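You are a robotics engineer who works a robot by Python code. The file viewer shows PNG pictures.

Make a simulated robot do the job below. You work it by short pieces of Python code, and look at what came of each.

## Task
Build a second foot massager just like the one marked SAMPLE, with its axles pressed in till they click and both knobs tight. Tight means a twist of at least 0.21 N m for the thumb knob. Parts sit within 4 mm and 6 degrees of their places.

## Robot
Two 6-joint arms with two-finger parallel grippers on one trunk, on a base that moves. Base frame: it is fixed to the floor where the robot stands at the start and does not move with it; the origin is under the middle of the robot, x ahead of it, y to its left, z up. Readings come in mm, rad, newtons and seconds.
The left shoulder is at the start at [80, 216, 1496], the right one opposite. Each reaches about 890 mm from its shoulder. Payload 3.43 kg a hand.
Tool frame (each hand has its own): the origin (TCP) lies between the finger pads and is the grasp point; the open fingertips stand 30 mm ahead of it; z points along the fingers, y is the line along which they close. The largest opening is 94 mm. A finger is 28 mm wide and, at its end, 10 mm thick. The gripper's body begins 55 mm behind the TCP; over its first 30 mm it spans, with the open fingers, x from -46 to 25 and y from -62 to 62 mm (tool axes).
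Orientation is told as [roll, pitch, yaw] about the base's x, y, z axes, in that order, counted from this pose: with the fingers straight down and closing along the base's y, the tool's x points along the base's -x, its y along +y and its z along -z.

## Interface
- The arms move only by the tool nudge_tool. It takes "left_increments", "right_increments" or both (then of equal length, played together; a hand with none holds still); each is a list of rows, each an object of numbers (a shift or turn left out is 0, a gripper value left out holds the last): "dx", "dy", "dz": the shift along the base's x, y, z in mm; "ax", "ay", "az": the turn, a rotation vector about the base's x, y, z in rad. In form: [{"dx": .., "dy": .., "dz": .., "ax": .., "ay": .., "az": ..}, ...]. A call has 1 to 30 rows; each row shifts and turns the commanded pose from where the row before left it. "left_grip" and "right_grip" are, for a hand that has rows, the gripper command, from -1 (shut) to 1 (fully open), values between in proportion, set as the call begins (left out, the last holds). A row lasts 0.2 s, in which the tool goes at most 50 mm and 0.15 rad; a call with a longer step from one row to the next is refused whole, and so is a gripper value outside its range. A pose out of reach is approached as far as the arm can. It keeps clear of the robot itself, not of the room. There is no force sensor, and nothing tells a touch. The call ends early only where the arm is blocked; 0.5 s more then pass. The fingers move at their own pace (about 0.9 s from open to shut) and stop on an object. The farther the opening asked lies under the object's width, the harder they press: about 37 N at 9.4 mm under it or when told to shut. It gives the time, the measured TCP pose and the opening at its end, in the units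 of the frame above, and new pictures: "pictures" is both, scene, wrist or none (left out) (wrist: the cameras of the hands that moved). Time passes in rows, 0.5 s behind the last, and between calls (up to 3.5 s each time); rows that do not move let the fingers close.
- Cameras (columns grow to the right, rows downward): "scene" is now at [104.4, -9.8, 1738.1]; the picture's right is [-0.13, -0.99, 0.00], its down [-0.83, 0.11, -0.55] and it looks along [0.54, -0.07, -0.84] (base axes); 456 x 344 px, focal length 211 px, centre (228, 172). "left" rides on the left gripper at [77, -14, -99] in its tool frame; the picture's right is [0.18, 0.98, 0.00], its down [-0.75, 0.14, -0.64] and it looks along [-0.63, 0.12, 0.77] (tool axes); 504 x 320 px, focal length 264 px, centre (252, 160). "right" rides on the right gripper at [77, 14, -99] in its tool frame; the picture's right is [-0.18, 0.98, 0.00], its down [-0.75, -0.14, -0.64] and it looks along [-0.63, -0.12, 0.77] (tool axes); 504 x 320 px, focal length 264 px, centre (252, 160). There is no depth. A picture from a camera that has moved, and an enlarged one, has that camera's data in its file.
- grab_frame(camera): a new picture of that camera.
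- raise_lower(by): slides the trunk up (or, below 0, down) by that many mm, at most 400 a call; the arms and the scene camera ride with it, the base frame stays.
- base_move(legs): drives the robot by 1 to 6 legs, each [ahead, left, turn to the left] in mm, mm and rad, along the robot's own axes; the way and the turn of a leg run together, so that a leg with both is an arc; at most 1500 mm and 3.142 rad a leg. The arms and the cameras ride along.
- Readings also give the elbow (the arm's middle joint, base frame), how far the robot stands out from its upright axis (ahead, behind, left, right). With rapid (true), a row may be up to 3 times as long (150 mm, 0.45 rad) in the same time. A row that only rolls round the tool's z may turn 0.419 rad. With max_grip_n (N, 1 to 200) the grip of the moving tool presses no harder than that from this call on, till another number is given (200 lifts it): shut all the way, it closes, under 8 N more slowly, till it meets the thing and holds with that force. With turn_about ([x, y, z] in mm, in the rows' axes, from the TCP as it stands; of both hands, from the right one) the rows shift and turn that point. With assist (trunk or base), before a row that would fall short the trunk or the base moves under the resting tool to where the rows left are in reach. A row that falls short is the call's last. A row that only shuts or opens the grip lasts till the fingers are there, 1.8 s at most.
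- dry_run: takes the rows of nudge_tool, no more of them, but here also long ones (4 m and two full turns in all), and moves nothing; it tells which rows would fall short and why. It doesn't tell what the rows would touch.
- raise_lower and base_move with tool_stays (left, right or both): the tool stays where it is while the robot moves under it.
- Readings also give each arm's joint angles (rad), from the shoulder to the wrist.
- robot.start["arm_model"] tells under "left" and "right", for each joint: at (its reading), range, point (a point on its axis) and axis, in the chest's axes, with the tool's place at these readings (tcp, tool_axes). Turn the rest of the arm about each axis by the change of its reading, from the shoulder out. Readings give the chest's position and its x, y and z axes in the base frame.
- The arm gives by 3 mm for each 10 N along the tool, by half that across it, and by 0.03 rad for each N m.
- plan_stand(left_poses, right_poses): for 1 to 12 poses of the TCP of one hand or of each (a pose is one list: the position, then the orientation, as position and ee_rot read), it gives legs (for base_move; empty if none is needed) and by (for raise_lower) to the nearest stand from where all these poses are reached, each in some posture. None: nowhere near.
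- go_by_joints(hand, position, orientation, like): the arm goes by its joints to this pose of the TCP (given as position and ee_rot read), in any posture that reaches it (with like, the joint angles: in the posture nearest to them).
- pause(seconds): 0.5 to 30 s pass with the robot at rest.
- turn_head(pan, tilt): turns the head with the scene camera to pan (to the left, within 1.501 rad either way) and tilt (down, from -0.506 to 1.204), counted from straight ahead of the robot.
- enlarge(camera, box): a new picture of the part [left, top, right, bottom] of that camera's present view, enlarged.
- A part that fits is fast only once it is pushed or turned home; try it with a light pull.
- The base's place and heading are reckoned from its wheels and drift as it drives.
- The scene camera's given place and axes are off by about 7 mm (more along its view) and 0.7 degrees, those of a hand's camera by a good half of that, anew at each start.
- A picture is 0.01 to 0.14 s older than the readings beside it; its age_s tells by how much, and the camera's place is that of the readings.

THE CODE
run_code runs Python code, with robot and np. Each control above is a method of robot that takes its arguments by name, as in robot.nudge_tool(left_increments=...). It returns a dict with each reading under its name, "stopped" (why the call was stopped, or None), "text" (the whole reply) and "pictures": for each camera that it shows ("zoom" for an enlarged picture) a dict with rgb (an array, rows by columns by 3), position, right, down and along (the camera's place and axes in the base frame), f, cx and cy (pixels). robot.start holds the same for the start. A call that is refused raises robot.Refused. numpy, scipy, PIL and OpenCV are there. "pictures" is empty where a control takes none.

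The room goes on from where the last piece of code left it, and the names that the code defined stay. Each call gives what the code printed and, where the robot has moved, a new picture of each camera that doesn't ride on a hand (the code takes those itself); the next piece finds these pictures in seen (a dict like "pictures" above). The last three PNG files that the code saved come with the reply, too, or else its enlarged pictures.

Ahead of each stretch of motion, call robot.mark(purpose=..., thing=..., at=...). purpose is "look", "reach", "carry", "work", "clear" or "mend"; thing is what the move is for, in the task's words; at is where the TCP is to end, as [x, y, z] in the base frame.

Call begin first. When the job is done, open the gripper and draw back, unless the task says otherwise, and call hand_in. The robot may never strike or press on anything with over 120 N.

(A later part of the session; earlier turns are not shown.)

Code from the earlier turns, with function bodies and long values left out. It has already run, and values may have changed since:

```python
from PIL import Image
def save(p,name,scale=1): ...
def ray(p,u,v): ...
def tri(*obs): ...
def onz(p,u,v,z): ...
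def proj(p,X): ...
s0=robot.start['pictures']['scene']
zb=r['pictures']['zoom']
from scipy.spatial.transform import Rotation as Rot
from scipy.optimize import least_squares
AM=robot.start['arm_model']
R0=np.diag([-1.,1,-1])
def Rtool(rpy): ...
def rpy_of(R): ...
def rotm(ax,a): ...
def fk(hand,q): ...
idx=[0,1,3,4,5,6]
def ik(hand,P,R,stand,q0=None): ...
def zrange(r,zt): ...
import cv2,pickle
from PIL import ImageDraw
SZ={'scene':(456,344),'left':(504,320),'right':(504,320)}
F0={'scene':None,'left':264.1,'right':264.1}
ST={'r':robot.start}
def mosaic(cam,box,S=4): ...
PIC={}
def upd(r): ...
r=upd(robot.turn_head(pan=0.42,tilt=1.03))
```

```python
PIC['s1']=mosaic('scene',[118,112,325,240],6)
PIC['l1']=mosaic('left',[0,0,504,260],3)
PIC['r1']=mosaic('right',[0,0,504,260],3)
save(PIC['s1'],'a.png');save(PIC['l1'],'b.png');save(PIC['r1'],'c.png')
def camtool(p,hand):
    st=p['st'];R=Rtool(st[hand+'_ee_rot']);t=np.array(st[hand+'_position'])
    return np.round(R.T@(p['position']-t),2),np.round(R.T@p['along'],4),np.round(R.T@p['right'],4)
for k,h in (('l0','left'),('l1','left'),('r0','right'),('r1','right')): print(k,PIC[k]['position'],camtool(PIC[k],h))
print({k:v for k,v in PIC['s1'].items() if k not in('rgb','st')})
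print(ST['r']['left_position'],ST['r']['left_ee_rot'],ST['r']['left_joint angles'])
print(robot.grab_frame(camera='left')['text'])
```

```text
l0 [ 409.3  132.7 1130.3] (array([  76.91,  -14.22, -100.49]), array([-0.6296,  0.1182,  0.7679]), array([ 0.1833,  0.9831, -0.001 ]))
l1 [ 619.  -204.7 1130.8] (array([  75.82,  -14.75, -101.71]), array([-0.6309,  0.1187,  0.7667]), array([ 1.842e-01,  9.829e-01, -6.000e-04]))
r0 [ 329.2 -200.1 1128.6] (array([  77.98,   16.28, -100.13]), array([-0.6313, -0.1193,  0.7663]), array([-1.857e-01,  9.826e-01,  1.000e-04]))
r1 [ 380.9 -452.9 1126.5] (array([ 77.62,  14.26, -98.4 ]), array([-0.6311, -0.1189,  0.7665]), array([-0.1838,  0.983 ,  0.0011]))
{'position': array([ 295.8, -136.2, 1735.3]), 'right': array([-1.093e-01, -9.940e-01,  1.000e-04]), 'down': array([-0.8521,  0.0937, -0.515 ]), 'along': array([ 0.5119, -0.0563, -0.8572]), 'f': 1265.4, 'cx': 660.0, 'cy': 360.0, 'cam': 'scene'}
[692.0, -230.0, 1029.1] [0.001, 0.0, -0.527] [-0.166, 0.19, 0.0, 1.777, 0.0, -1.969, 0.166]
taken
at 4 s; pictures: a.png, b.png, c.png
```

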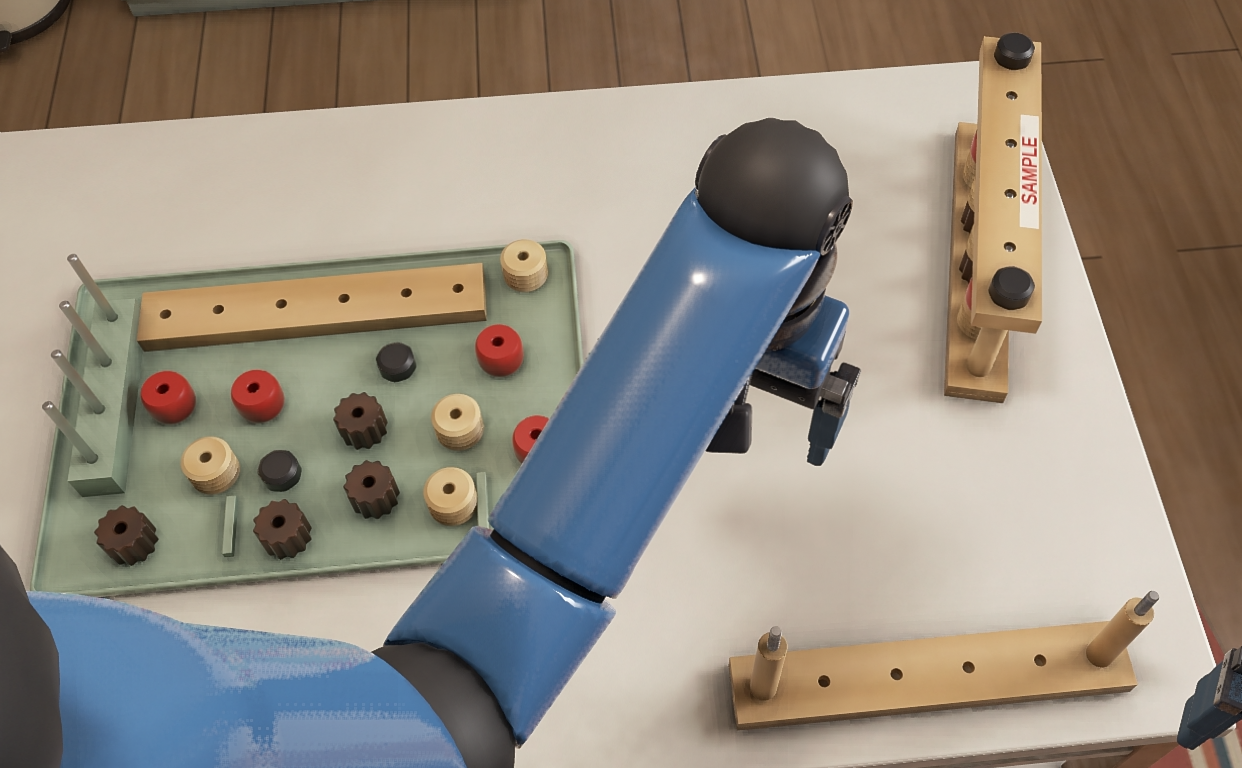

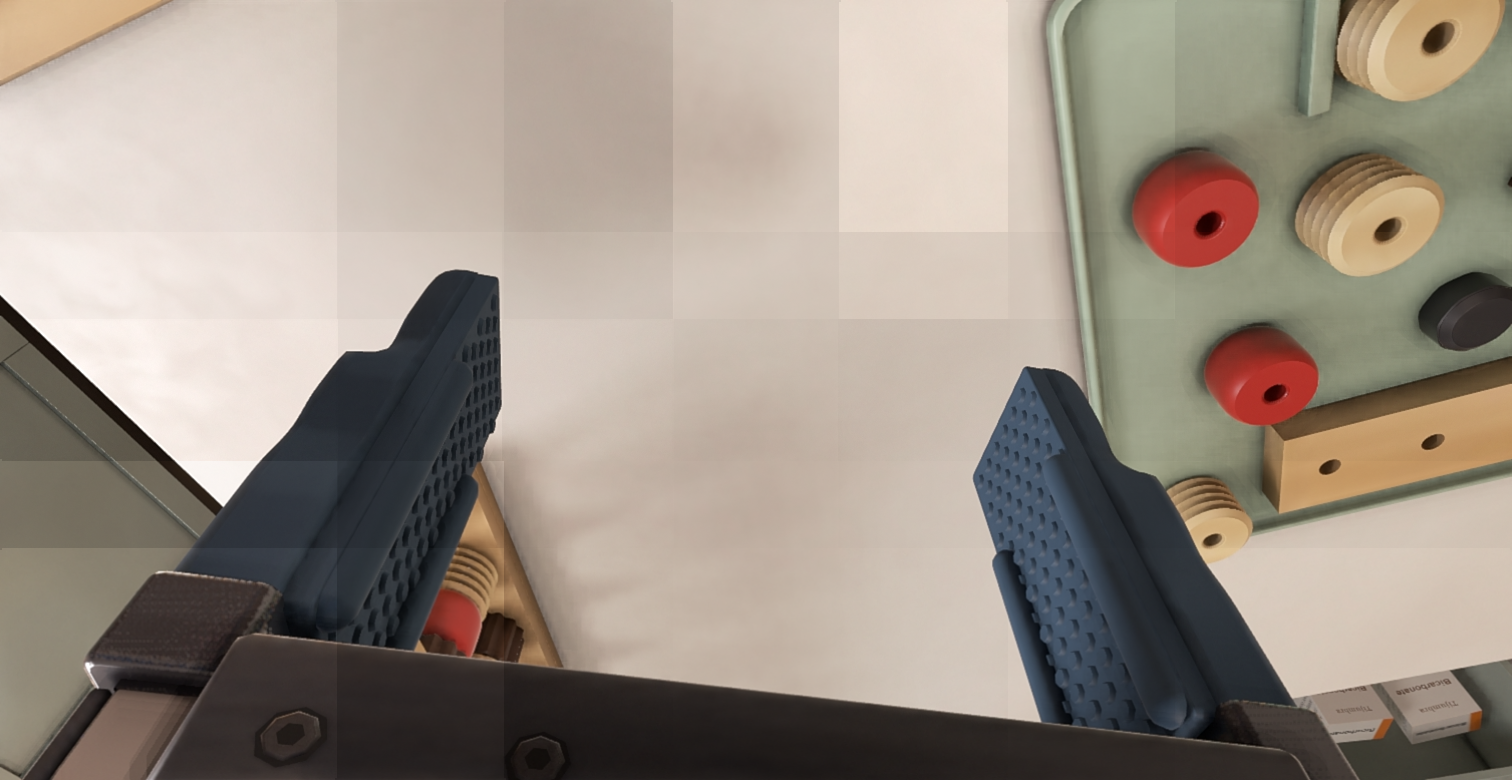

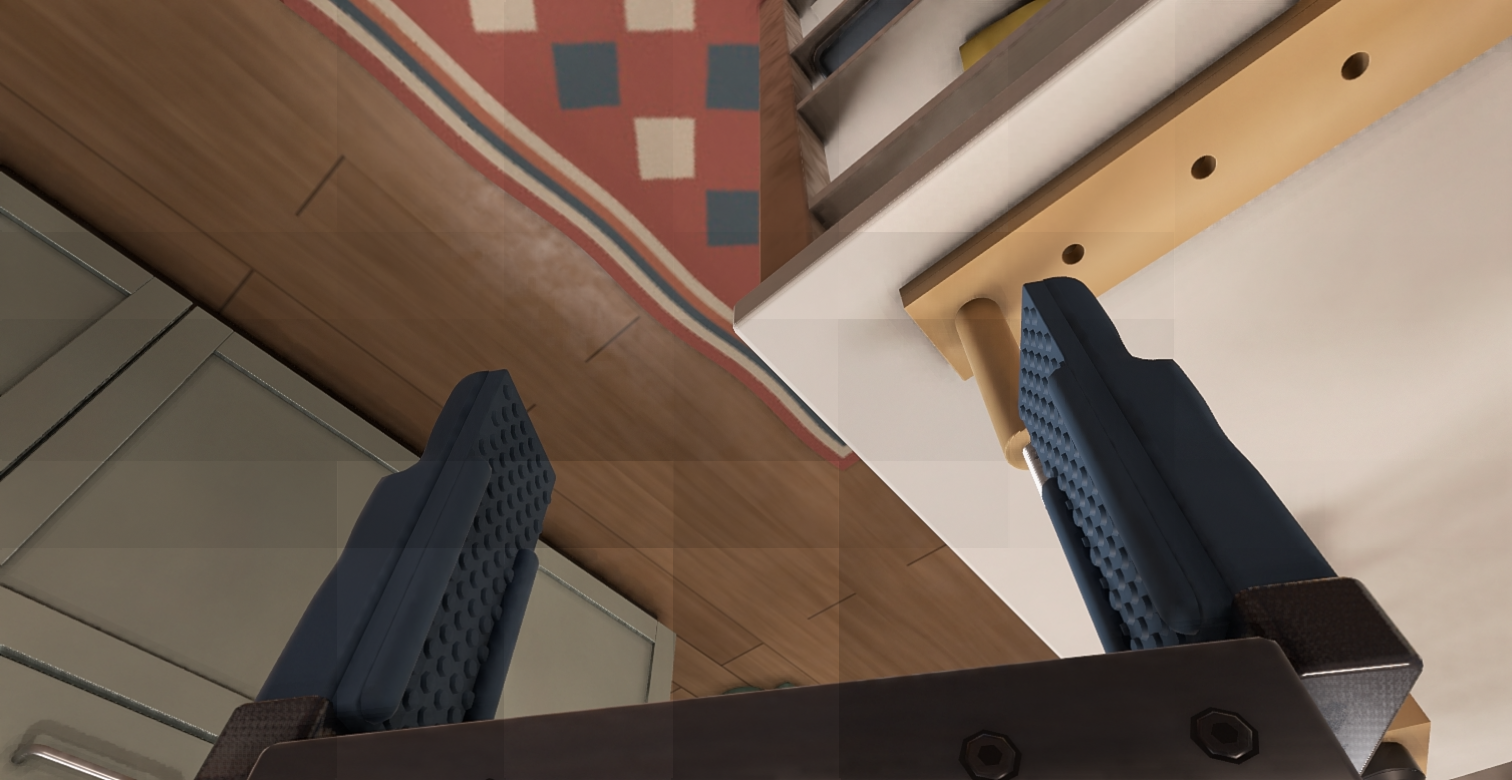

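```python
from scipy import ndimage as ndi
# pixel convention: continuous coords, pixel i covers [i,i+1)
def samp(g,u,v): return ndi.map_coordinates(g,[np.asarray(v)-.5,np.asarray(u)-.5],order=1,mode='nearest')
def hole(p,u,v,rad,it=3,sign=1,lo=.55,hi=1.5):
    g=np.log(p['rgb'].astype(float)@[.6,.3,.1]+12);g=ndi.gaussian_filter(g,max(.6,rad/14))
    an=np.linspace(0,2*np.pi,60,endpoint=False);A=np.eye(2)*rad;c=np.array([u,v],float)
    for k in range(it):
        s=np.linspace(lo,hi,60) if k==0 else np.linspace(.75,1.25,40)
        D=A@np.array([np.cos(an),np.sin(an)])
        val=samp(g,c[0]+D[0][:,None]*s,c[1]+D[1][:,None]*s);gr=sign*np.gradient(val,axis=1)
        j=gr.argmax(1);P=c+(D*s[j]).T;w=gr.max(1);w=np.clip(w/np.median(w),0,1)
        def res(x):
            M=np.array([[x[2],x[3]],[x[3],x[4]]]);return w*(np.linalg.norm(np.linalg.solve(M,(P-x[:2]).T),axis=0)-1)*rad
        sol=least_squares(res,[c[0],c[1],A[0,0],A[0,1],A[1,1]],loss='cauchy',f_scale=max(.3,rad/25));x=sol.x
        c=x[:2];A=np.array([[x[2],x[3]],[x[3],x[4]]])
    return c,A,float(np.median(np.abs(sol.fun)))
def sheet(items,name,cell=150,cols=8):
    rows=(len(items)+cols-1)//cols;S=Image.new('RGB',(cols*cell,rows*cell))
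    for i,(p,c,A,lab) in enumerate(items):
        h=max(8,2.2*np.abs(A).max());k=cell/(2*h)
        im=Image.fromarray(p['rgb']).transform((cell,cell),Image.EXTENT,(c[0]-h,c[1]-h,c[0]+h,c[1]+h),Image.BICUBIC);d=ImageDraw.Draw(im)
        for a in np.linspace(0,2*np.pi,24,endpoint=False):
            q=(A@[np.cos(a),np.sin(a)]+h)*k;d.ellipse([q[0]-1,q[1]-1,q[0]+1,q[1]+1],fill=(0,255,0))
        d.point((cell/2,cell/2),fill=(0,255,255));d.text((2,2),lab,fill=(0,0,255));S.paste(im,((i%cols)*cell,(i//cols)*cell))
    S.save(name)
init={
's0_tray':dict(b1=(157,153,5),b2=(205,147,5),b3=(262,141,5),b4=(319,135,5),b5=(375,128,5),b6=(422,123,5),L4=(479,93,5),R3=(464,164,5),R4=(507,239,5),L2=(432,224,5),L3=(432,286,5),B3=(344,226,5),B4=(359,282,5),B2=(280,318,5),R2=(246,208,5),L1=(208,266,5)),
's1':dict(b1=(165,314,5),b2=(218,310,5),b3=(281,304,5),b4=(344,298,5),b5=(406,293,5),b6=(458,288,5),L4=(524,258,5),R3=(498,341,5),L2=(456,413,6),L3=(448,489,6),B3=(358,413,6),B4=(370,481,6),B2=(279,523,6),R2=(254,388,6),L1=(206,457,6),R1=(163,388,6),B1=(121,528,6),h1=(824,681,6),h2=(896,674,6),h3=(968,667,6),h4=(1040,660,6)),
'l0':dict(B4=(489,251,10),B2=(661,224,10),L1=(789,336,9),B1=(951,269,10)),
'r0':dict(h2=(515,483,8),h1=(616,467,8),B4=(1395,592,8),R3x=(1369,712,6),b6=(1292,768,6),b5=(1373,760,6)),
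'l1':dict(L3=(1438,37,17),L2=(1387,229,13),R4=(1209,223,13),R3=(1274,393,10),b6=(1330,467,9),b5=(1433,442,9),L4=(1213,540,8)),
'r1':dict(h2=(1355,66,14),h3=(1203,167,12),h4=(1073,254,11))}
OBS=[];items=[]
for k,d in init.items():
    for n,(u,v,r_) in d.items():
        c,A,e=hole(PIC[k],u,v,r_);items.append((PIC[k],c,A,k+' '+n));OBS.append([k,n,c[0],c[1],.3,A])
sheet(items,'a.png',cols=10,cell=130)
# nominal fingertip corners
for k,h in (('l1','left'),('r1','right')):
    st=PIC[k]['st'];R=Rtool(st[h+'_ee_rot']);t=np.array(st[h+'_position'])
    print(k,[np.round(proj(PIC[k],t+R@np.array(q))) for q in [(14,-47,30),(-14,-47,30),(14,47,30),(-14,47,30)]])
```

```text
l1 [array([505., 233.]), array([507., 370.]), array([1021.,  323.]), array([968., 441.])]
r1 [array([493., 339.]), array([546., 457.]), array([1015.,  250.]), array([1012.,  386.])]
at 4 s; pictures: a.png
```

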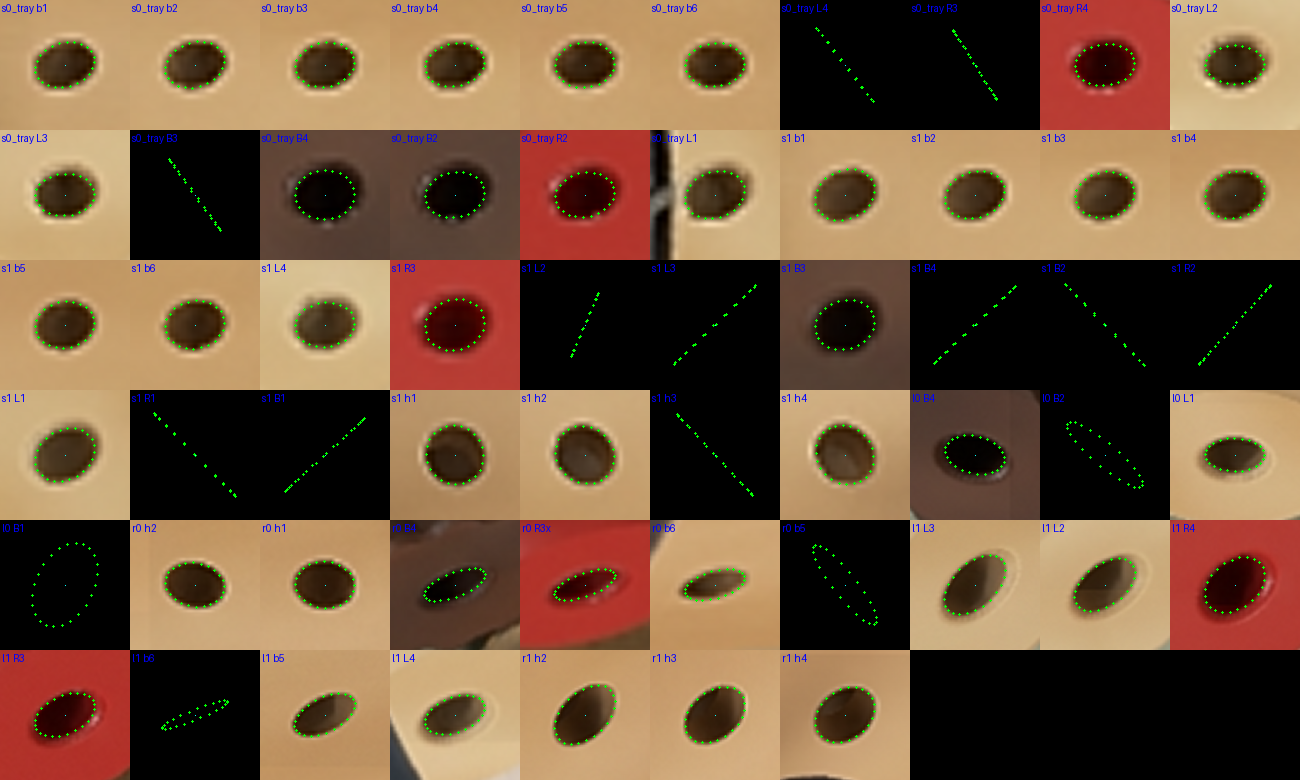

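```python
def hole(p,u,v,rad,it=3,sign=1,lo=.45,hi=1.6,A0=None):
    g=np.log(p['rgb'].astype(float)@[.6,.3,.1]+25);g=ndi.gaussian_filter(g,max(.6,rad/14))
    an=np.linspace(0,2*np.pi,60,endpoint=False);A=np.eye(2)*rad if A0 is None else A0;c=np.array([u,v],float)
    for k in range(it):
        s=np.linspace(lo,hi,90) if k==0 else np.linspace(.75,1.25,60)
        D=A@np.array([np.cos(an),np.sin(an)])
        val=samp(g,c[0]+D[0][:,None]*s,c[1]+D[1][:,None]*s);gr=sign*np.gradient(val,axis=1)
        j=gr.argmax(1);P=c+(D*s[j]).T;w=gr.max(1);w=np.clip(w/np.median(w),0,1)
        def res(x):
            M=np.array([[x[2],x[3]],[x[3],x[4]]]);d=(P-x[:2]).T;q=np.linalg.norm(np.linalg.solve(M,d),axis=0)
            return w*(1-1/q)*np.linalg.norm(d,axis=0)
        sol=least_squares(res,[c[0],c[1],A[0,0],A[0,1],A[1,1]],loss='soft_l1',f_scale=max(.3,rad/25),bounds=([u-rad,v-rad,rad*.25,-rad*.6,rad*.25],[u+rad,v+rad,rad*1.8,rad*.6,rad*1.8]));x=sol.x
        c=x[:2];A=np.array([[x[2],x[3]],[x[3],x[4]]])
    return c,A,float(np.median(np.abs(sol.fun)))
init['r0']['R2']=init['r0'].pop('R3x');init['r0']['B2']=init['r0'].pop('B4')
init['r0']['b4x']=init['r0'].pop('b6');init['r0']['b3x']=init['r0'].pop('b5')
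OBS=[];items=[]
for k,d in init.items():
    for n,(u,v,r_) in d.items():
        c,A,e=hole(PIC[k],u,v,r_);items.append((PIC[k],c,A,k+' '+n));OBS.append([k,n,c[0],c[1],.3,A])
sheet(items,'a.png',cols=10,cell=130)
for o in OBS:
    if o[0]=='r0': print(o[1],onz(PIC['r0'],o[2],o[3],845))
```

```text
h2 [ 553.3 -314.3  845. ]
h1 [ 552.5 -265.1  845. ]
R2 [830.4 150.9 845. ]
B2 [712.4 122.5 845. ]
b4x [894.3 125.4 845. ]
b3x [893.2 175.6 845. ]
at 4 s; pictures: a.png
```

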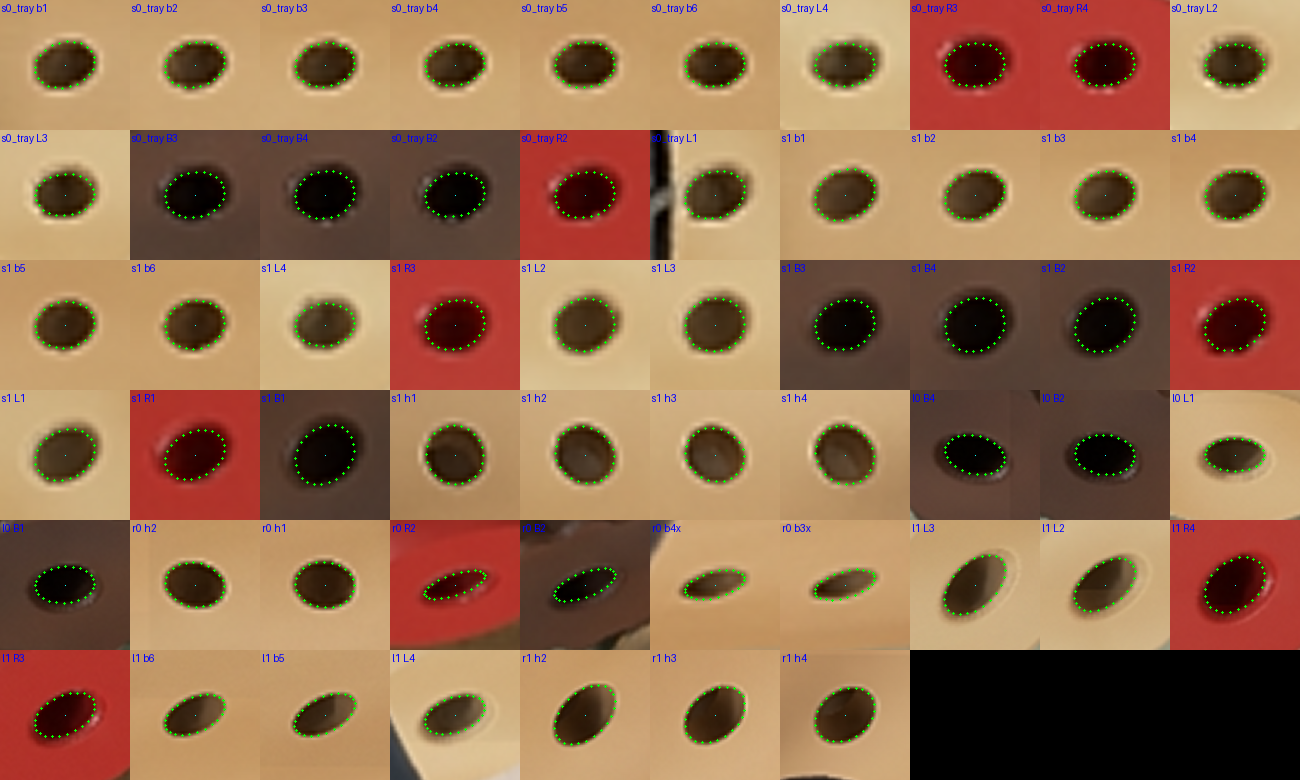

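```python
for o in OBS:
    if o[1]=='b4x':o[1]='b3'
    elif o[1]=='b3x':o[1]='b2'
def crops(lst,name,cell=260,cols=5,h=20):
    rows=(len(lst)+cols-1)//cols;S=Image.new('RGB',(cols*cell,rows*cell))
    for i,it in enumerate(lst):
        p,u,v=it[:3];p=PIC[p] if isinstance(p,str) else p;hh=it[3] if len(it)>3 else h
        im=Image.fromarray(p['rgb']).transform((cell,cell),Image.EXTENT,(u-hh,v-hh,u+hh,v+hh),Image.BICUBIC);d=ImageDraw.Draw(im)
        c=cell/2
        for a,b in ((-9,-3),(3,9)): d.line([c+a,c,c+b,c],fill=(0,255,0));d.line([c,c+a,c,c+b],fill=(0,255,0))
        d.text((2,2),'%s %.1f %.1f x%.1f'%(it[0] if isinstance(it[0],str) else '',u,v,cell/2/hh),fill=(0,0,255));S.paste(im,((i%cols)*cell,(i//cols)*cell))
    S.save(name)
MAN=[('s0_tray','s1',750,363),('s0_tray','s2',1078,324),('s1','s1',775,631),('s1','s2',1153,596),('r0','s1',715,653),('r0','s2',129,722),
('s0_tray','a4',83,91),('s0_tray','a3',81,129),('s0_tray','a2',80,170),('s1','a4',72,258),('s1','a3',64,305),('s1','a2',55,353),('s1','a1',47,405)]
crops([(k,u,v) for k,n,u,v in MAN]+[('l1',498,278,40),('l1',501,408,40),('l1',1027,367,40),('l1',974,478,40),('s1',817,455,26),('s1',1195,735,26),('s0_tray',298,483,26)],'a.png')
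```

```text
at 4 s; pictures: a.png
```

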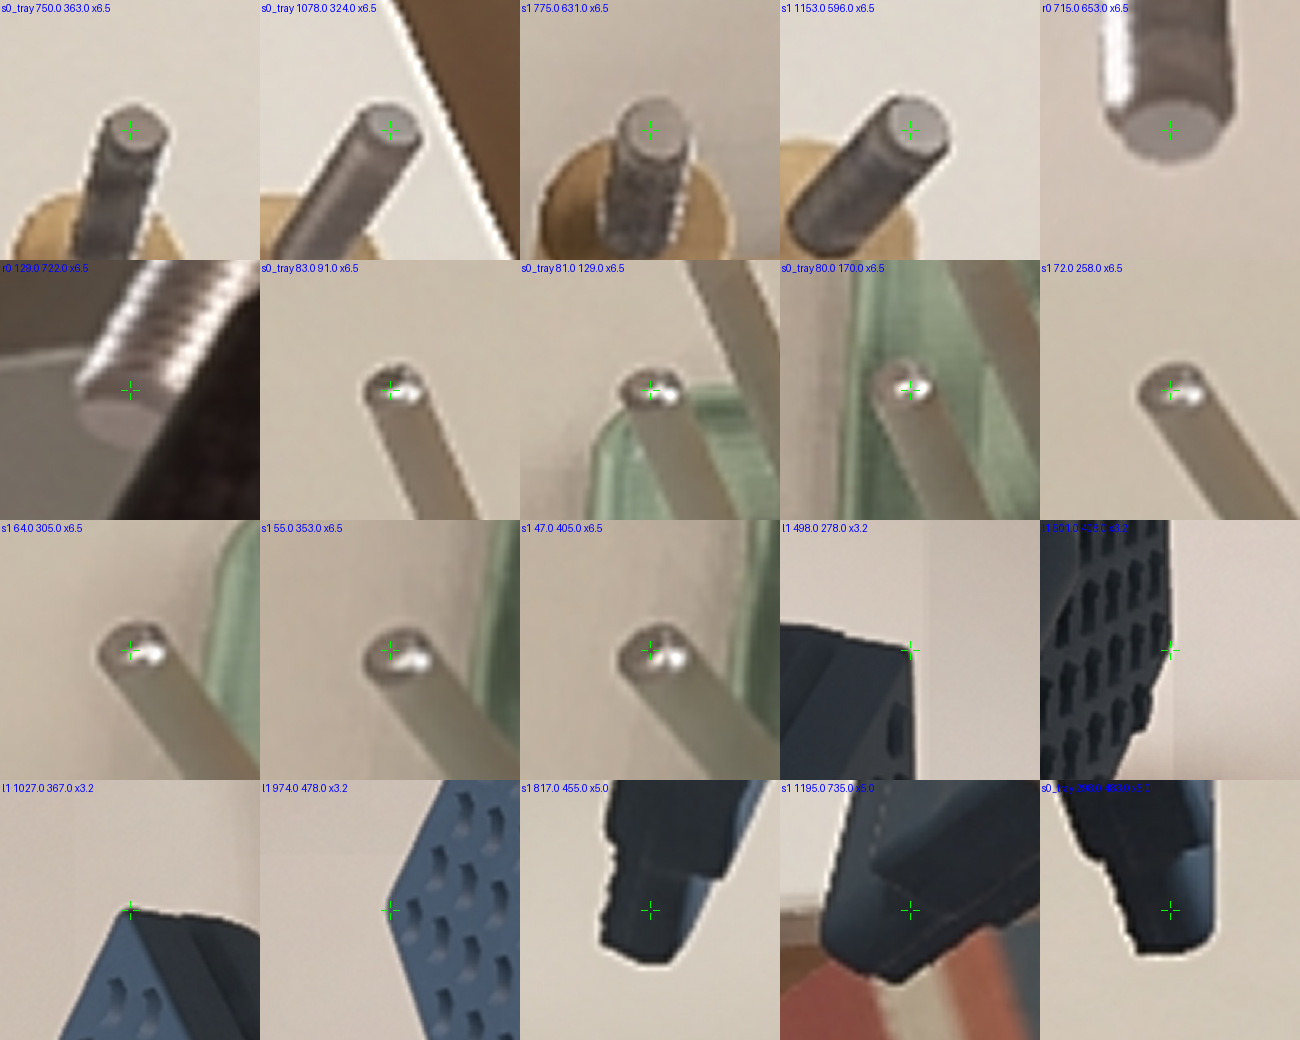

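```python
for k,n,u,v in [('s0_tray','s1',750.6,362.8),('s0_tray','s2',1077.8,323.4),('s1','s1',775.3,630.6),('s1','s2',1153.8,595.2),('r0','s1',715,653.3),('r0','s2',128.3,727),
('s0_tray','a4',83.5,91),('s0_tray','a3',81.3,129),('s0_tray','a2',79.2,169.5),('s1','a4',72.2,258),('s1','a3',64.2,305),('s1','a2',56,353.8),('s1','a1',47.3,405.5)]:
    OBS.append([k,n,u,v,.5,None])
NOM={'left':(np.array([77.,-14,-99]),np.array([[0.1838,0.983,0],[-0.7535,0.1409,-0.6421],[-0.6311,0.118,0.7667]]).T),
     'right':(np.array([77.,14,-99]),np.array([[-0.1838,0.983,0],[-0.7535,-0.1409,-0.6421],[-0.6311,-0.118,0.7667]]).T)}
def ortho(M): u,_,vt=np.linalg.svd(M);return u@vt
NOM={k:(a,ortho(b)) for k,(a,b) in NOM.items()}
FT={'left':[((1,-1),498,277.5),((-1,-1),501.5,406),((1,1),1026,366),((-1,1),973.5,477)],'right':[((1,-1),508,370),((-1,-1),555,476),((1,1),1023,283),((-1,1),1019,410)]}
rv=lambda w: Rot.from_rotvec(w).as_matrix()
def campose0(p):
    Rc=ortho(np.array([p['right'],p['down'],p['along']]).T);c=np.array(p['position'],float)
    if p['cam']!='scene':
        h=p['cam'];R=Rtool(p['st'][h+'_ee_rot']);t=np.array(p['st'][h+'_position'])
        c=.5*(c+t+R@NOM[h][0])
    return c,Rc
ROLL=['L1','L2','L3','L4','R1','R2','R3','R4','B1','B2','B3','B4']
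PAR={'m_scene':np.zeros(6),'m_left':np.zeros(6),'m_right':np.zeros(6),'w0':np.zeros(3),'frame':np.array([550,-348,-np.pi/2,835.]),'bar':np.array([912,108,-np.pi/2,837.]),'dim':np.array([52.5,123,130.]),'zr':np.array([850.]),'za':np.array([945.]),'ft':np.array([14.,30.])}
for n in ROLL:
    o=[o for o in OBS if o[1]==n][0];PAR[n]=onz(PIC[o[0]],o[2],o[3],850)[:2]
for i in range(4): PAR['a%d'%(i+1)]=np.array([760.+43*i,265])
def pt(n,P):
    p,s,hs=P['dim'];offs=[-s,-1.5*p,-.5*p,.5*p,1.5*p,s]
    if n in ROLL: return np.r_[P[n],P['zr']]
    if n[0]=='a': return np.r_[P[n],P['za']]
    if n[0]=='b': f=P['bar'];o=offs[int(n[1])-1];dz=0
    elif n[0]=='h': f=P['frame'];o=offs[int(n[1])];dz=0
    elif n[0]=='s': f=P['frame'];o=offs[0 if n[1]=='1' else 5];dz=hs
    else: return P[n]
    return np.array([f[0]+o*np.cos(f[2]),f[1]+o*np.sin(f[2]),f[3]+dz])
STAND0={'s0_tray','l0','r0','s0_samp'}
def campose(k,P):
    p=PIC[k]
    if 'c0' not in p: p['c0']=campose0(p)
    c,Rc=p['c0'];m=P['m_'+p['cam']];e=P.get('e_'+k,np.zeros(6))
    c=c+Rc@m[:3]+e[:3];Rc=rv(e[3:]/1000)@Rc@rv(m[3:]/1000)
    if k in STAND0:
        w=P['w0'];Rw=rv([0,0,w[2]/1000]);c=Rw@c+[w[0],w[1],0];Rc=Rw@Rc
    return c,Rc
def cal(k,P=None):
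    c,Rc=campose(k,P or PAR);p=dict(PIC[k]);p.update(position=c,right=Rc[:,0],down=Rc[:,1],along=Rc[:,2]);return p
def camintool(h,P=None):
    m=(P or PAR)['m_'+h];c,Rc=NOM[h];return c+Rc@m[:3],Rc@rv(m[3:]/1000)
def pj(c,Rc,p,X):
    d=(np.asarray(X,float)-c)@Rc;return np.stack([p['cx']+p['f']*d[...,0]/d[...,2],p['cy']+p['f']*d[...,1]/d[...,2]],-1)
EXTRA=[]
def BA(verbose=True,free=None):
    ks=sorted({o[0] for o in OBS})
    for k in ks: PAR.setdefault('e_'+k,np.zeros(6))
    names=list(PAR) if free is None else free;sz=[len(PAR[n]) for n in names];x0=np.concatenate([PAR[n] for n in names]);cs=np.r_[0,np.cumsum(sz)]
    def un(x):
        P=dict(PAR);P.update({n:x[cs[i]:cs[i+1]] for i,n in enumerate(names)});return P
    def res(x):
        P=un(x);C={k:campose(k,P) for k in ks};r=[]
        for k,n,u,v,s,_ in OBS: r.append((pj(*C[k],PIC[k],pt(n,P))-[u,v])/s)
        for h in FT:
            c,Rc=camintool(h,P)
            for (a,b),u,v in FT[h]: r.append((pj(c,Rc,dict(f=792.3,cx=756,cy=480),[a*P['ft'][0],b*47,P['ft'][1]])-[u,v])/2.5)
        r.append((P['ft']-[14,30])/[1,6])
        r.append(P['m_scene']/[5,5,8,9,9,9]);r+= [P['m_left']/[3,3,5,5,5,5],P['m_right']/[3,3,5,5,5,5],P['w0']/[10,10,30]]
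        for k in ks: r.append(P['e_'+k]/([1,1,1,1,1,1] if PIC[k]['cam']=='scene' else [.7,.7,.7,1,1,1]))
        for f in EXTRA: r.append(np.atleast_1d(f(P)))
        return np.concatenate(r)
    sol=least_squares(res,x0,x_scale='jac',loss='soft_l1',f_scale=2.5);PAR.update({k:v.copy() for k,v in un(sol.x).items()})
    sd=np.sqrt(np.diag(np.linalg.pinv(sol.jac.T@sol.jac)));SD={n:sd[cs[i]:cs[i+1]] for i,n in enumerate(names)}
    rr=sol.fun[:2*len(OBS)].reshape(-1,2);print('rms',np.sqrt((rr**2).mean()).round(2),'big',[(o[0],o[1],np.round(e,1).tolist()) for o,e in zip(OBS,rr) if np.abs(e).max()>3])
    if verbose:
        for n in names: print(n,np.round(PAR[n],3 if n in('frame','bar') else 1),'+-',np.round(SD[n],1))
    return SD
np.set_printoptions(suppress=True,linewidth=160)
SD=BA()
```

```text
rms 0.31 big []
m_scene [ 0.7 -3.6 -0.3  5.8 -9.  -9.4] +- [1.5 2.1 2.8 1.8 1.6 1.8]
m_left [-0.4 -2.3 -1.6  1.4 -2.4 -1.1] +- [0.4 1.6 2.  1.9 2.4 1.8]
m_right [-1.6 -3.5 -4.7 -5.1 -1.2 -1.3] +- [0.3 1.6 2.  1.6 1.7 1.7]
w0 [  3.4   3.3 -19.7] +- [1.  1.2 1.2]
frame [ 568.076 -363.146   -1.572  818.863] +- [0.7 0.6 0.  2.7]
bar [941.198 106.327  -1.561 824.872] +- [1.6 1.6 0.  2.8]
dim [ 54.  126.  122.6] +- [0.1 0.4 0.4]
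zr [836.1] +- [2.8]
za [923.7] +- [3.1]
ft [13.3 25.4] +- [0.2 2.5]
L1 [789.8 181.6] +- [1.4 1.6]
L2 [810.2 -17.5] +- [1.2 1.2]
L3 [743.2 -11.3] +- [1.1 1.1]
L4 [963.  -78.4] +- [1.6 1.2]
R1 [857.1 222.1] +- [1.6 1.8]
R2 [851.3 148.1] +- [1.5 1.6]
R3 [876.1 -53.7] +- [1.3 1.2]
R4 [784.7 -81.9] +- [1.1 1. ]
B1 [734.4 241.6] +- [1.4 1.7]
B2 [727.8 120.4] +- [1.2 1.4]
B3 [819.2  62. ] +- [1.3 1.4]
B4 [755.5  51.5] +- [1.2 1.3]
a1 [797.2 270.7] +- [1.8 2. ]
a2 [841.8 270.8] +- [1.9 2. ]
a3 [886.9 271.3] +- [2. 2.]
a4 [931.8 271.7] +- [2.1 2.1]
e_l0 [ 0.1  0.1  0.2  0.1 -0.3  0.2] +- [0.6 0.6 0.6 0.9 0.9 0.9]
e_l1 [-0.  -0.1  0.1 -0.1  0.2 -0.2] +- [0.6 0.6 0.6 1.  0.9 0.9]
e_r0 [-0.2 -0.2 -0.4 -0.2 -0.1 -0.1] +- [0.6 0.6 0.6 0.9 1.  0.9]
e_r1 [ 0.   0.2  0.1  0.1 -0.   0.2] +- [0.6 0.6 0.6 1.  1.  0.9]
e_s0_tray [ 0.2  0.2  0.4 -0.2  0.1  0. ] +- [0.8 0.9 0.8 0.8 0.8 0.9]
e_s1 [-0.1 -0.2 -0.3  0.2 -0.1  0.1] +- [0.8 0.9 0.8 0.8 0.8 0.9]
at 4 s; pictures: none, as the robot has not moved
```

```python
def circ(c,r,n=36,R=None):
    a=np.linspace(0,2*np.pi,n,endpoint=False);q=np.stack([r*np.cos(a),r*np.sin(a),0*a],1)
    return np.array(c,float)+(q if R is None else q@R.T)
def P2(p,X): return pj(p['position'],np.array([p['right'],p['down'],p['along']]).T,p,X)
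def view(p,ctr,h,pts=(),cell=420,lab=''):
    c=P2(p,ctr) if len(ctr)==3 else np.array(ctr,float)
    if len(ctr)==3: h=h*p['f']/((np.array(ctr)-p['position'])@p['along'])
    im=Image.fromarray(p['rgb']).transform((cell,cell),Image.EXTENT,(c[0]-h,c[1]-h,c[0]+h,c[1]+h),Image.BICUBIC);d=ImageDraw.Draw(im);k=cell/2/h
    cols=[(0,255,0),(0,200,255),(255,0,255),(255,255,0)]
    for i,X in enumerate(pts):
        for q in (P2(p,np.atleast_2d(X))-c+h)*k: d.ellipse([q[0]-1,q[1]-1,q[0]+1,q[1]+1],fill=cols[i%4])
    d.text((2,2),lab+' c=%.1f,%.1f k=%.2f'%(c[0],c[1],k),fill=(0,0,255));return im
def grid(ims,name,cols=3):
    w=ims[0].width;hh=ims[0].height;S=Image.new('RGB',(w*min(cols,len(ims)),hh*((len(ims)+cols-1)//cols)))
    for i,im in enumerate(ims): S.paste(im,((i%cols)*w,(i//cols)*hh))
    S.save(name)
def line(a,b,n=20): return np.linspace(np.array(a,float),np.array(b,float),n)
C={k:cal(k) for k in ['s0_tray','s1','l0','l1','r0','r1','s0_samp'][:6]}
ims=[]
zr=PAR['zr'][0]+1
for k,n in (('l0','B2'),('l0','L1'),('l1','R4'),('l1','L2')):
    x,y=PAR[n];ims.append(view(C[k],[x,y,zr-15],35,[circ([x,y,zr],18),circ([x,y,zr-32],18),circ([x,y,zr],4.5)],lab=n))
s1=pt('s1',PAR);zf=PAR['frame'][3]
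ims.append(view(C['r0'],s1-[0,0,60],90,[circ(s1,4),circ([*s1[:2],zf],10),circ([*s1[:2],zf+96],10),np.vstack([line([568-25,-218,z],[568-25,-300,z]) for z in (zf,zf-16)]+[line([568-25,-218,zf],[568+25,-218,zf])])]))
a1=pt('a1',PAR)
ims.append(view(C['s1'],a1-[0,0,50],75,[circ(a1,4,12),circ(a1-[0,0,90],4,12)]))
grid(ims,'a.png')
print('knobs',tri((C['s0_tray'],370,184),(C['s1'],396,358),(C['l1'],1481,314)),tri((C['s0_tray'],273,277),(C['s1'],279,465),(C['l0'],674,286)))
print('rack hole',tri((C['s1'],93,459),(C['l0'],980,366)),tri((C['s1'],113,317),(C['s0_tray'],110,155)))
print('rack corner top',tri((C['s1'],124,477),(C['l0'],953,339)),'bottom',tri((C['s1'],123,492),(C['l0'],949,291)))
print('table corner',tri((C['r0'],47,447),(C['r1'],734,328),(C['s0_tray'],1148,461)))
print('frame corner',tri((C['r0'],186,496),(C['r1'],903,308),(C['s1'],1137,684),(C['s0_tray'],1060,426)),tri((C['r0'],197,479),(C['r1'],900,290),(C['s1'],1133,691),(C['s0_tray'],1056,435)))
print('sample knob',tri((C['s0_tray'],931,82),(C['s1'],1013,283)),'axle',tri((C['s0_tray'],924,55),(C['s1'],1010,247)),'barcorner',tri((C['s0_tray'],900,112),(C['s1'],972,315)),tri((C['s0_tray'],898,124),(C['s1'],970,327)),'base',tri((C['s0_tray'],869,192),(C['s1'],945,385)))
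```

```text
knobs (array([876.4,  34.8, 821.7]), [0.4, 1.3, 1.4]) (array([786.9, 128.3, 817.3]), [0.9, 0.6, 0.3])
rack hole (array([797.4, 270.9, 836.2]), [0.1, 0.1]) (array([935.1, 273.3, 834.1]), [0.2, 0.2])
rack corner top (array([780.8, 249.9, 834. ]), [4.4, 4.4]) bottom (array([779.6, 254.7, 809.1]), [0.1, 0.1])
table corner (array([ 511.6, -582.3,  796.1]), [0.6, 0.4, 0.9])
frame corner (array([ 545. , -512.2,  814.5]), [0.4, 0.2, 0.1, 0.5]) (array([ 543. , -511.3,  803. ]), [0.9, 1.1, 1.0, 0.9])
sample knob (array([ 823.9, -457.6,  940.1]), [0.2, 0.2]) axle (array([ 864. , -466.8,  931.2]), [0.2, 0.2]) barcorner (array([ 803.1, -424.4,  930.7]), [1.7, 1.7]) (array([ 799.5, -424.4,  919.4]), [1.7, 1.7]) base (array([ 811.1, -427.5,  811.2]), [1.0, 1.0])
at 4 s; pictures: a.png
```

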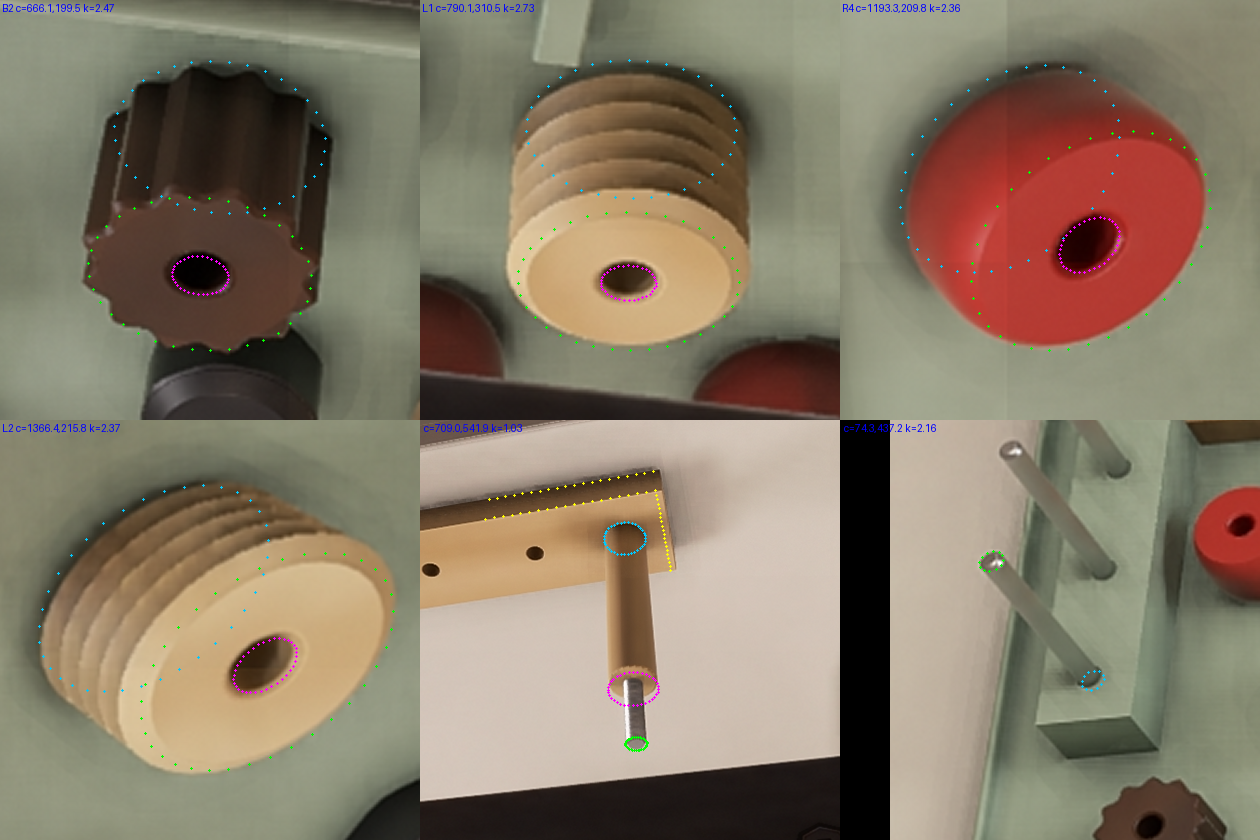

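```python
def lookpose(hand,cpos,T,roll=0):
    a=np.array(T,float)-cpos;a/=np.linalg.norm(a)
    dn=np.array([0,0,1.]);dn-=a*(a@dn);dn/=np.linalg.norm(dn)   # picture is upside down
    Rc=np.array([np.cross(dn,a),dn,a]).T@rv([0,0,roll]);c,Rct=camintool(hand)
    R=Rc@Rct.T;return np.array(cpos)-R@c,R,Rc
key=[pt('h%d'%i,PAR) for i in (1,2,3,4)]+[pt('h%d'%i,PAR)+[0,0,106] for i in (1,2,3,4)]+[pt('s1',PAR),pt('s2',PAR)]
stand=(197.3,-113.1,-0.53,1416)
ims=[]
for cpos,T in (([300,-545,945],[568,-372,965]),([280,-500,945],[568,-368,985]),([270,-540,950],[568,-372,990]),([255,-470,950],[568,-366,995])):
    t,R,Rc=lookpose('right',np.array(cpos,float),T)
    print(np.round(t),np.round(rpy_of(R),2),ik('right',t,R,stand,[0,-.2,0,1.6,0,-.6,0]))
    im=Image.fromarray(PIC['r1']['rgb']).resize((756,390));d=ImageDraw.Draw(im)
    for q in pj(np.array(cpos,float),Rc,PIC['r1'],np.array(key))/2: d.ellipse([q[0]-4,q[1]-4,q[0]+4,q[1]+4],fill=(0,255,0))
    ims.append(im)
grid(ims,'a.png',2)
for n,P_,rpy in [('a4',[932,272,912],[0,0,0]),('a1',[797,271,955],[0,0,0]),('h1',[568,-282,950],[0,0,-1.4]),('h4',[568,-444,950],[0,0,-1.4]),('mid',[700,0,955],[0,0,-.7]),('L4',[963,-78,838],[0,-.26,-.2]),('h1r',[568,-282,975],[0,-.26,-1.3]),('bar',[941,106,838],[0,0,-1.56])]:
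    print(n,ik('left',P_,Rtool(rpy),stand))
```

```text
[ 409. -472.  952.] [-0.24 -0.91  0.88] (array([ 0.57, -0.29,  0.  ,  2.03,  0.95, -1.75, -1.68]), 0.0, array([ 126., -277., 1059.]))
[ 397. -444.  961.] [-0.27 -0.97  0.76] (array([ 0.6 , -0.45,  0.  ,  2.13,  1.  , -1.62, -1.65]), 0.0, array([ 104., -227., 1074.]))
[ 382. -474.  964.] [-0.27 -0.96  0.84] (array([ 0.71, -0.34,  0.  ,  2.08,  1.  , -1.81, -1.71]), 0.0, array([ 128., -257., 1063.]))
[ 377. -427.  967.] [-0.28 -0.98  0.66] (array([ 0.67, -0.58,  0.  ,  2.22,  1.  , -1.56, -1.67]), 0.0, array([  96., -185., 1092.]))
a4 (array([ 0.94,  0.87,  0.  ,  0.53, -0.  , -1.39, -0.41]), 0.0, array([ 651.,  151., 1210.]))
a1 (array([ 1.04,  0.39,  0.  ,  1.5 , -0.  , -1.89, -0.51]), 0.0, array([ 524.,  117., 1095.]))
h1 (array([-0.49,  0.08,  0.  ,  1.92,  0.  , -2.  , -0.38]), 0.0, array([ 409.,  -22., 1058.]))
h4 (array([-0.66,  0.47,  0.  ,  1.36,  0.  , -1.83, -0.21]), 0.0, array([ 449., -151., 1110.]))
mid (array([ 0.43, -0.04,  0.  ,  2.06, -0.  , -2.01, -0.6 ]), 3.7, array([ 397.,   31., 1053.]))
L4 (array([ 0.35,  0.64,  0.  ,  0.69,  0.  , -1.07, -0.02]), 0.0, array([ 617.,  -12., 1147.]))
h1r (array([-0.45, -0.04,  0.  ,  2.11,  0.08, -1.83, -0.29]), 0.0, array([ 388.,   14., 1053.]))
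bar (array([ 0.66,  0.81,  0.  ,  0.38, -0.  , -1.19, -1.69]), 0.0, array([ 662.,   70., 1194.]))
at 4 s; pictures: a.png
```

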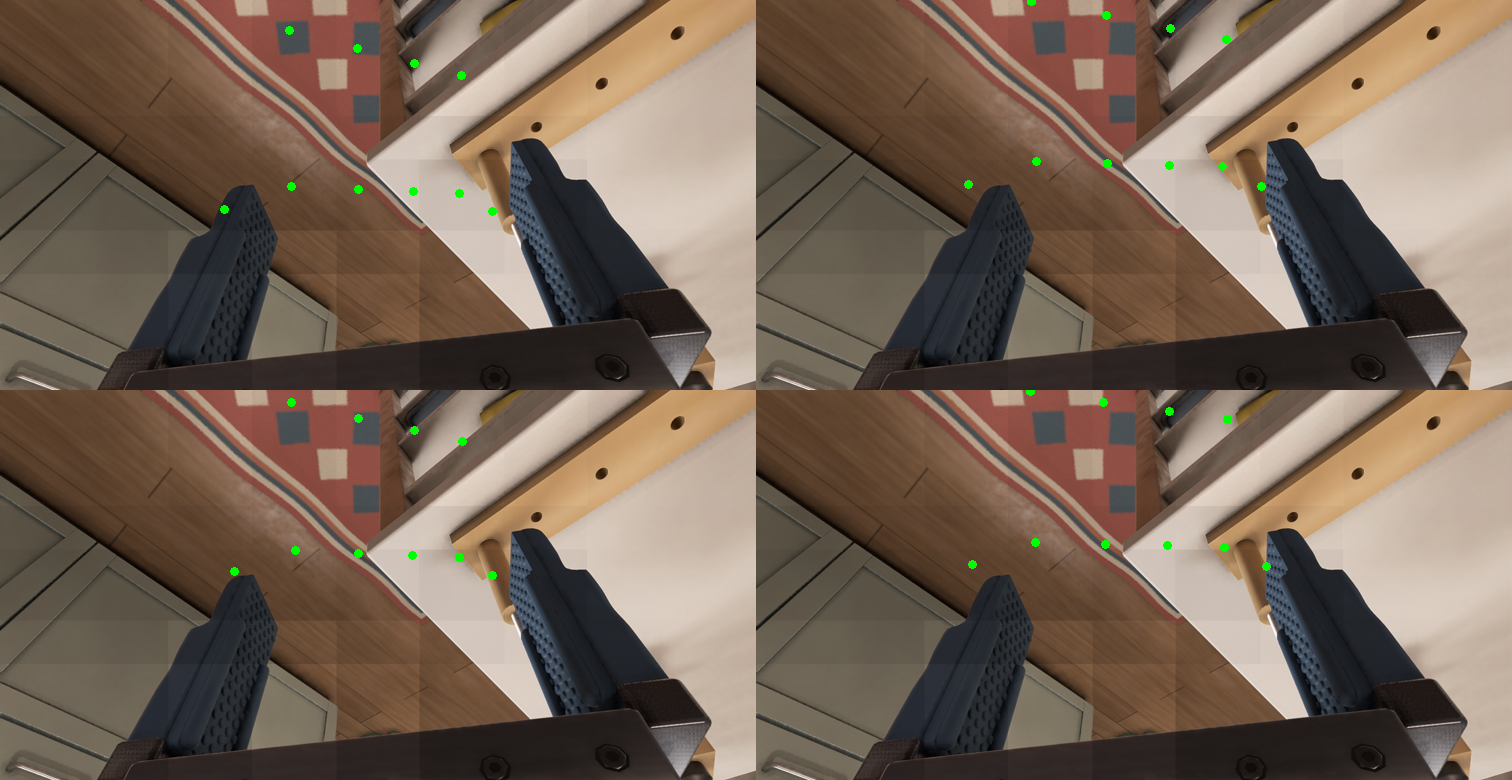

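```python
from scipy.spatial.transform import Slerp
from scipy.interpolate import PchipInterpolator
def meas(h,r=None):
    r=r or ST['r'];return np.array(r[h+'_position'],float),Rtool(r[h+'_ee_rot'])
def fkpose(h,r=None):
    r=r or ST['r'];p,R,_=fk(h,r[h+'_joint angles']);A=ortho(np.array(r['chest axes']).T)
    return np.array(r['chest position'])+A@p,A@R
CMD={};LOG=[]
def G(w): return float(np.clip(2*w/94-1,-1,1))
def dense(h,wps):
    P=[CMD[h][0]]+[np.array(w[0],float) for w in wps];Rs=[CMD[h][1]]
    for w in wps: Rs.append(Rs[-1] if w[1] is None else (w[1] if np.ndim(w[1])==2 else Rtool(w[1])))
    d=[max(np.linalg.norm(P[i+1]-P[i]),300*Rot.from_matrix(Rs[i+1]@Rs[i].T).magnitude(),1e-3) for i in range(len(wps))]
    s=np.r_[0,np.cumsum(d)];ss=np.linspace(0,s[-1],400)
    X=PchipInterpolator(s,np.array(P))(ss);Q=Slerp(s,Rot.from_matrix(np.array(Rs)))(ss)
    dl=np.maximum(np.linalg.norm(np.diff(X,axis=0),axis=1),330*(Q[1:]*Q[:-1].inv()).magnitude())+1e-9
    return X,Q,np.r_[0,np.cumsum(dl)]
def profile(L,v,acc,n=None):
    def prof(n): i=np.arange(n)+.5;return np.minimum(v,np.minimum(acc*(i+.3),acc*.8*(n-i+.1)))
    m=1
    while prof(m).sum()<L: m+=1
    w=prof(max(m,n or 0));return np.cumsum(w)/w.sum()*L
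def rows(h,wps,v=46,acc=18,n=None):
    X,Q,s=dense(h,wps);t=np.minimum(profile(s[-1],v,acc,n),s[-1])
    Xi=np.stack([np.interp(t,s,X[:,k]) for k in range(3)],1);Qi=Slerp(s,Q)(t).as_matrix()
    out=[];p,R=CMD[h]
    for x,q in zip(Xi,Qi):
        w=Rot.from_matrix(q@R.T).as_rotvec();out.append(dict(zip(('dx','dy','dz','ax','ay','az'),map(float,np.r_[x-p,w]))));p,R=x,q
    return out,(p,R)
def report(r,hs):
    for h in hs:
        p,R=meas(h,r);pf,Rf=fkpose(h,r);c,Rc=CMD[h]
        LOG.append((h,c.copy(),Rc.copy(),{k:v for k,v in r.items() if k not in('pictures','text')}))
        print(h,'t',r['t'],'cmd',np.round(c,1),'meas-cmd',np.round(p-c,1),'fk-cmd',np.round(pf-c,1),'rot',np.round(1000*Rot.from_matrix(R@Rc.T).as_rotvec()),'w',r[h+'_gripper_width'],'chest z',r['chest position'][2],'q',r[h+'_joint angles'])
def go(left=None,right=None,lw=None,rw=None,v=46,acc=18,dry=False,hold=0,**kw):
    W={h:w for h,w in (('left',left),('right',right)) if w is not None}
    n=max(len(rows(h,w,v,acc)[0]) for h,w in W.items());args={};end={}
    for h,w in W.items(): rr,end[h]=rows(h,w,v,acc,n);args[h+'_increments']=rr+[{'dx':0.}]*hold
    if dry:
        print(n,'rows',robot.dry_run(**args)['text']);return
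    if lw is not None: args['left_grip']=G(lw)
    if rw is not None: args['right_grip']=G(rw)
    r=upd(robot.nudge_tool(**args,**kw));CMD.update(end);report(r,W)
    if r.get('stopped') or 'short' in r['text']: print(r['text'])
    return r
def grip(h,w,**kw):
    r=upd(robot.nudge_tool(**{h+'_increments':[{'dx':0.}],h+'_grip':G(w)},**kw));report(r,[h]);return r
robot.mark(purpose='reach',thing='axle',at=[797,271,965])
r=upd(robot.raise_lower(by=-72));print(r['text'])
CMD['left']=(np.array([692.4,-229.8,1030.1-72]),Rtool([0,0,-.528]));CMD['right']=(np.array([441.0,-504.2,1029.3-72]),Rtool([0,-.003,-.529]))
report(r,['left','right'])
tR,RR,RcR=lookpose('right',np.array([268,-560,955.]),[568,-378,997],roll=.04)
print(tR,rpy_of(RR),np.round(pj(np.array([268,-560,955.]),RcR,PIC['r1'],np.array(key))/2))
WL=[([790,-60,975],[0,0,-.35]),([805,170,975],[0,0,-.1]),([797,271,968],[0,0,0])]
go(left=WL,right=[(tR,RR)],dry=True)
```

```text
t: 5.6
left_position: [693.8, -229.9, 958.3]
left_ee_rot: [0.001, 0.0, -0.527]
left_gripper_width: 94.2
left_joint angles: [-0.166, 0.19, 0.0, 1.772, 0.0, -1.962, 0.166]
left_elbow: [458.9, -37.6, 1076.9]
right_position: [443.2, -505.0, 957.6]
right_ee_rot: [0.001, -0.004, -0.529]
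right_gripper_width: 94.0
right_joint angles: [0.0, -0.037, 0.0, 2.044, 0.0, -2.004, 0.0]
right_elbow: [180.1, -354.7, 1063.4]
trunk travel left (down, up): [-755.0, 85.0]
robot x, y, heading: [197.3, -113.1, -0.53]
stands out: [533.0, 409.0, 374.0, 375.0]
chest position: [199.4, -114.7, 1425.1]
chest axes: [[0.8637, -0.504, -0.0003], [0.504, 0.8637, 0.0], [0.0002, -0.0002, 1.0]]
head pan, tilt: [0.419, 1.03]
left t 5.6 cmd [ 692.4 -229.8  958.1] meas-cmd [ 1.4 -0.1  0.2] fk-cmd [ 1.5 -2.7  0.1] rot [ 1. -1.  1.] w 94.2 chest z 1425.1 q [-0.166, 0.19, 0.0, 1.772, 0.0, -1.962, 0.166]
right t 5.6 cmd [ 441.  -504.2  957.3] meas-cmd [ 2.2 -0.8  0.3] fk-cmd [ 1.5 -2.1 -0. ] rot [ 0. -1.  0.] w 94.0 chest z 1425.1 q [0.0, -0.037, 0.0, 2.044, 0.0, -2.004, 0.0]
[ 377.98262267 -490.71543736  969.93091777] [-0.20287688 -0.97449701  0.82198411] [[455.  47.]
 [410.  38.]
 [357.  27.]
 [294.  14.]
 [457. 159.]
 [413. 158.]
 [363. 158.]
 [303. 157.]
 [489. 175.]
 [245. 179.]]
15 rows right hand would fall short: row 10, 11, 12, 13, 14 (row 10: the arm would meet the robot's body; short by 4.0 mm and 0.087 rad; the last pose is in reach with the trunk moved by -550.0 mm; with assist the robot looks for a place from which the rows are in reach)
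at 6 s; pictures: scene
```

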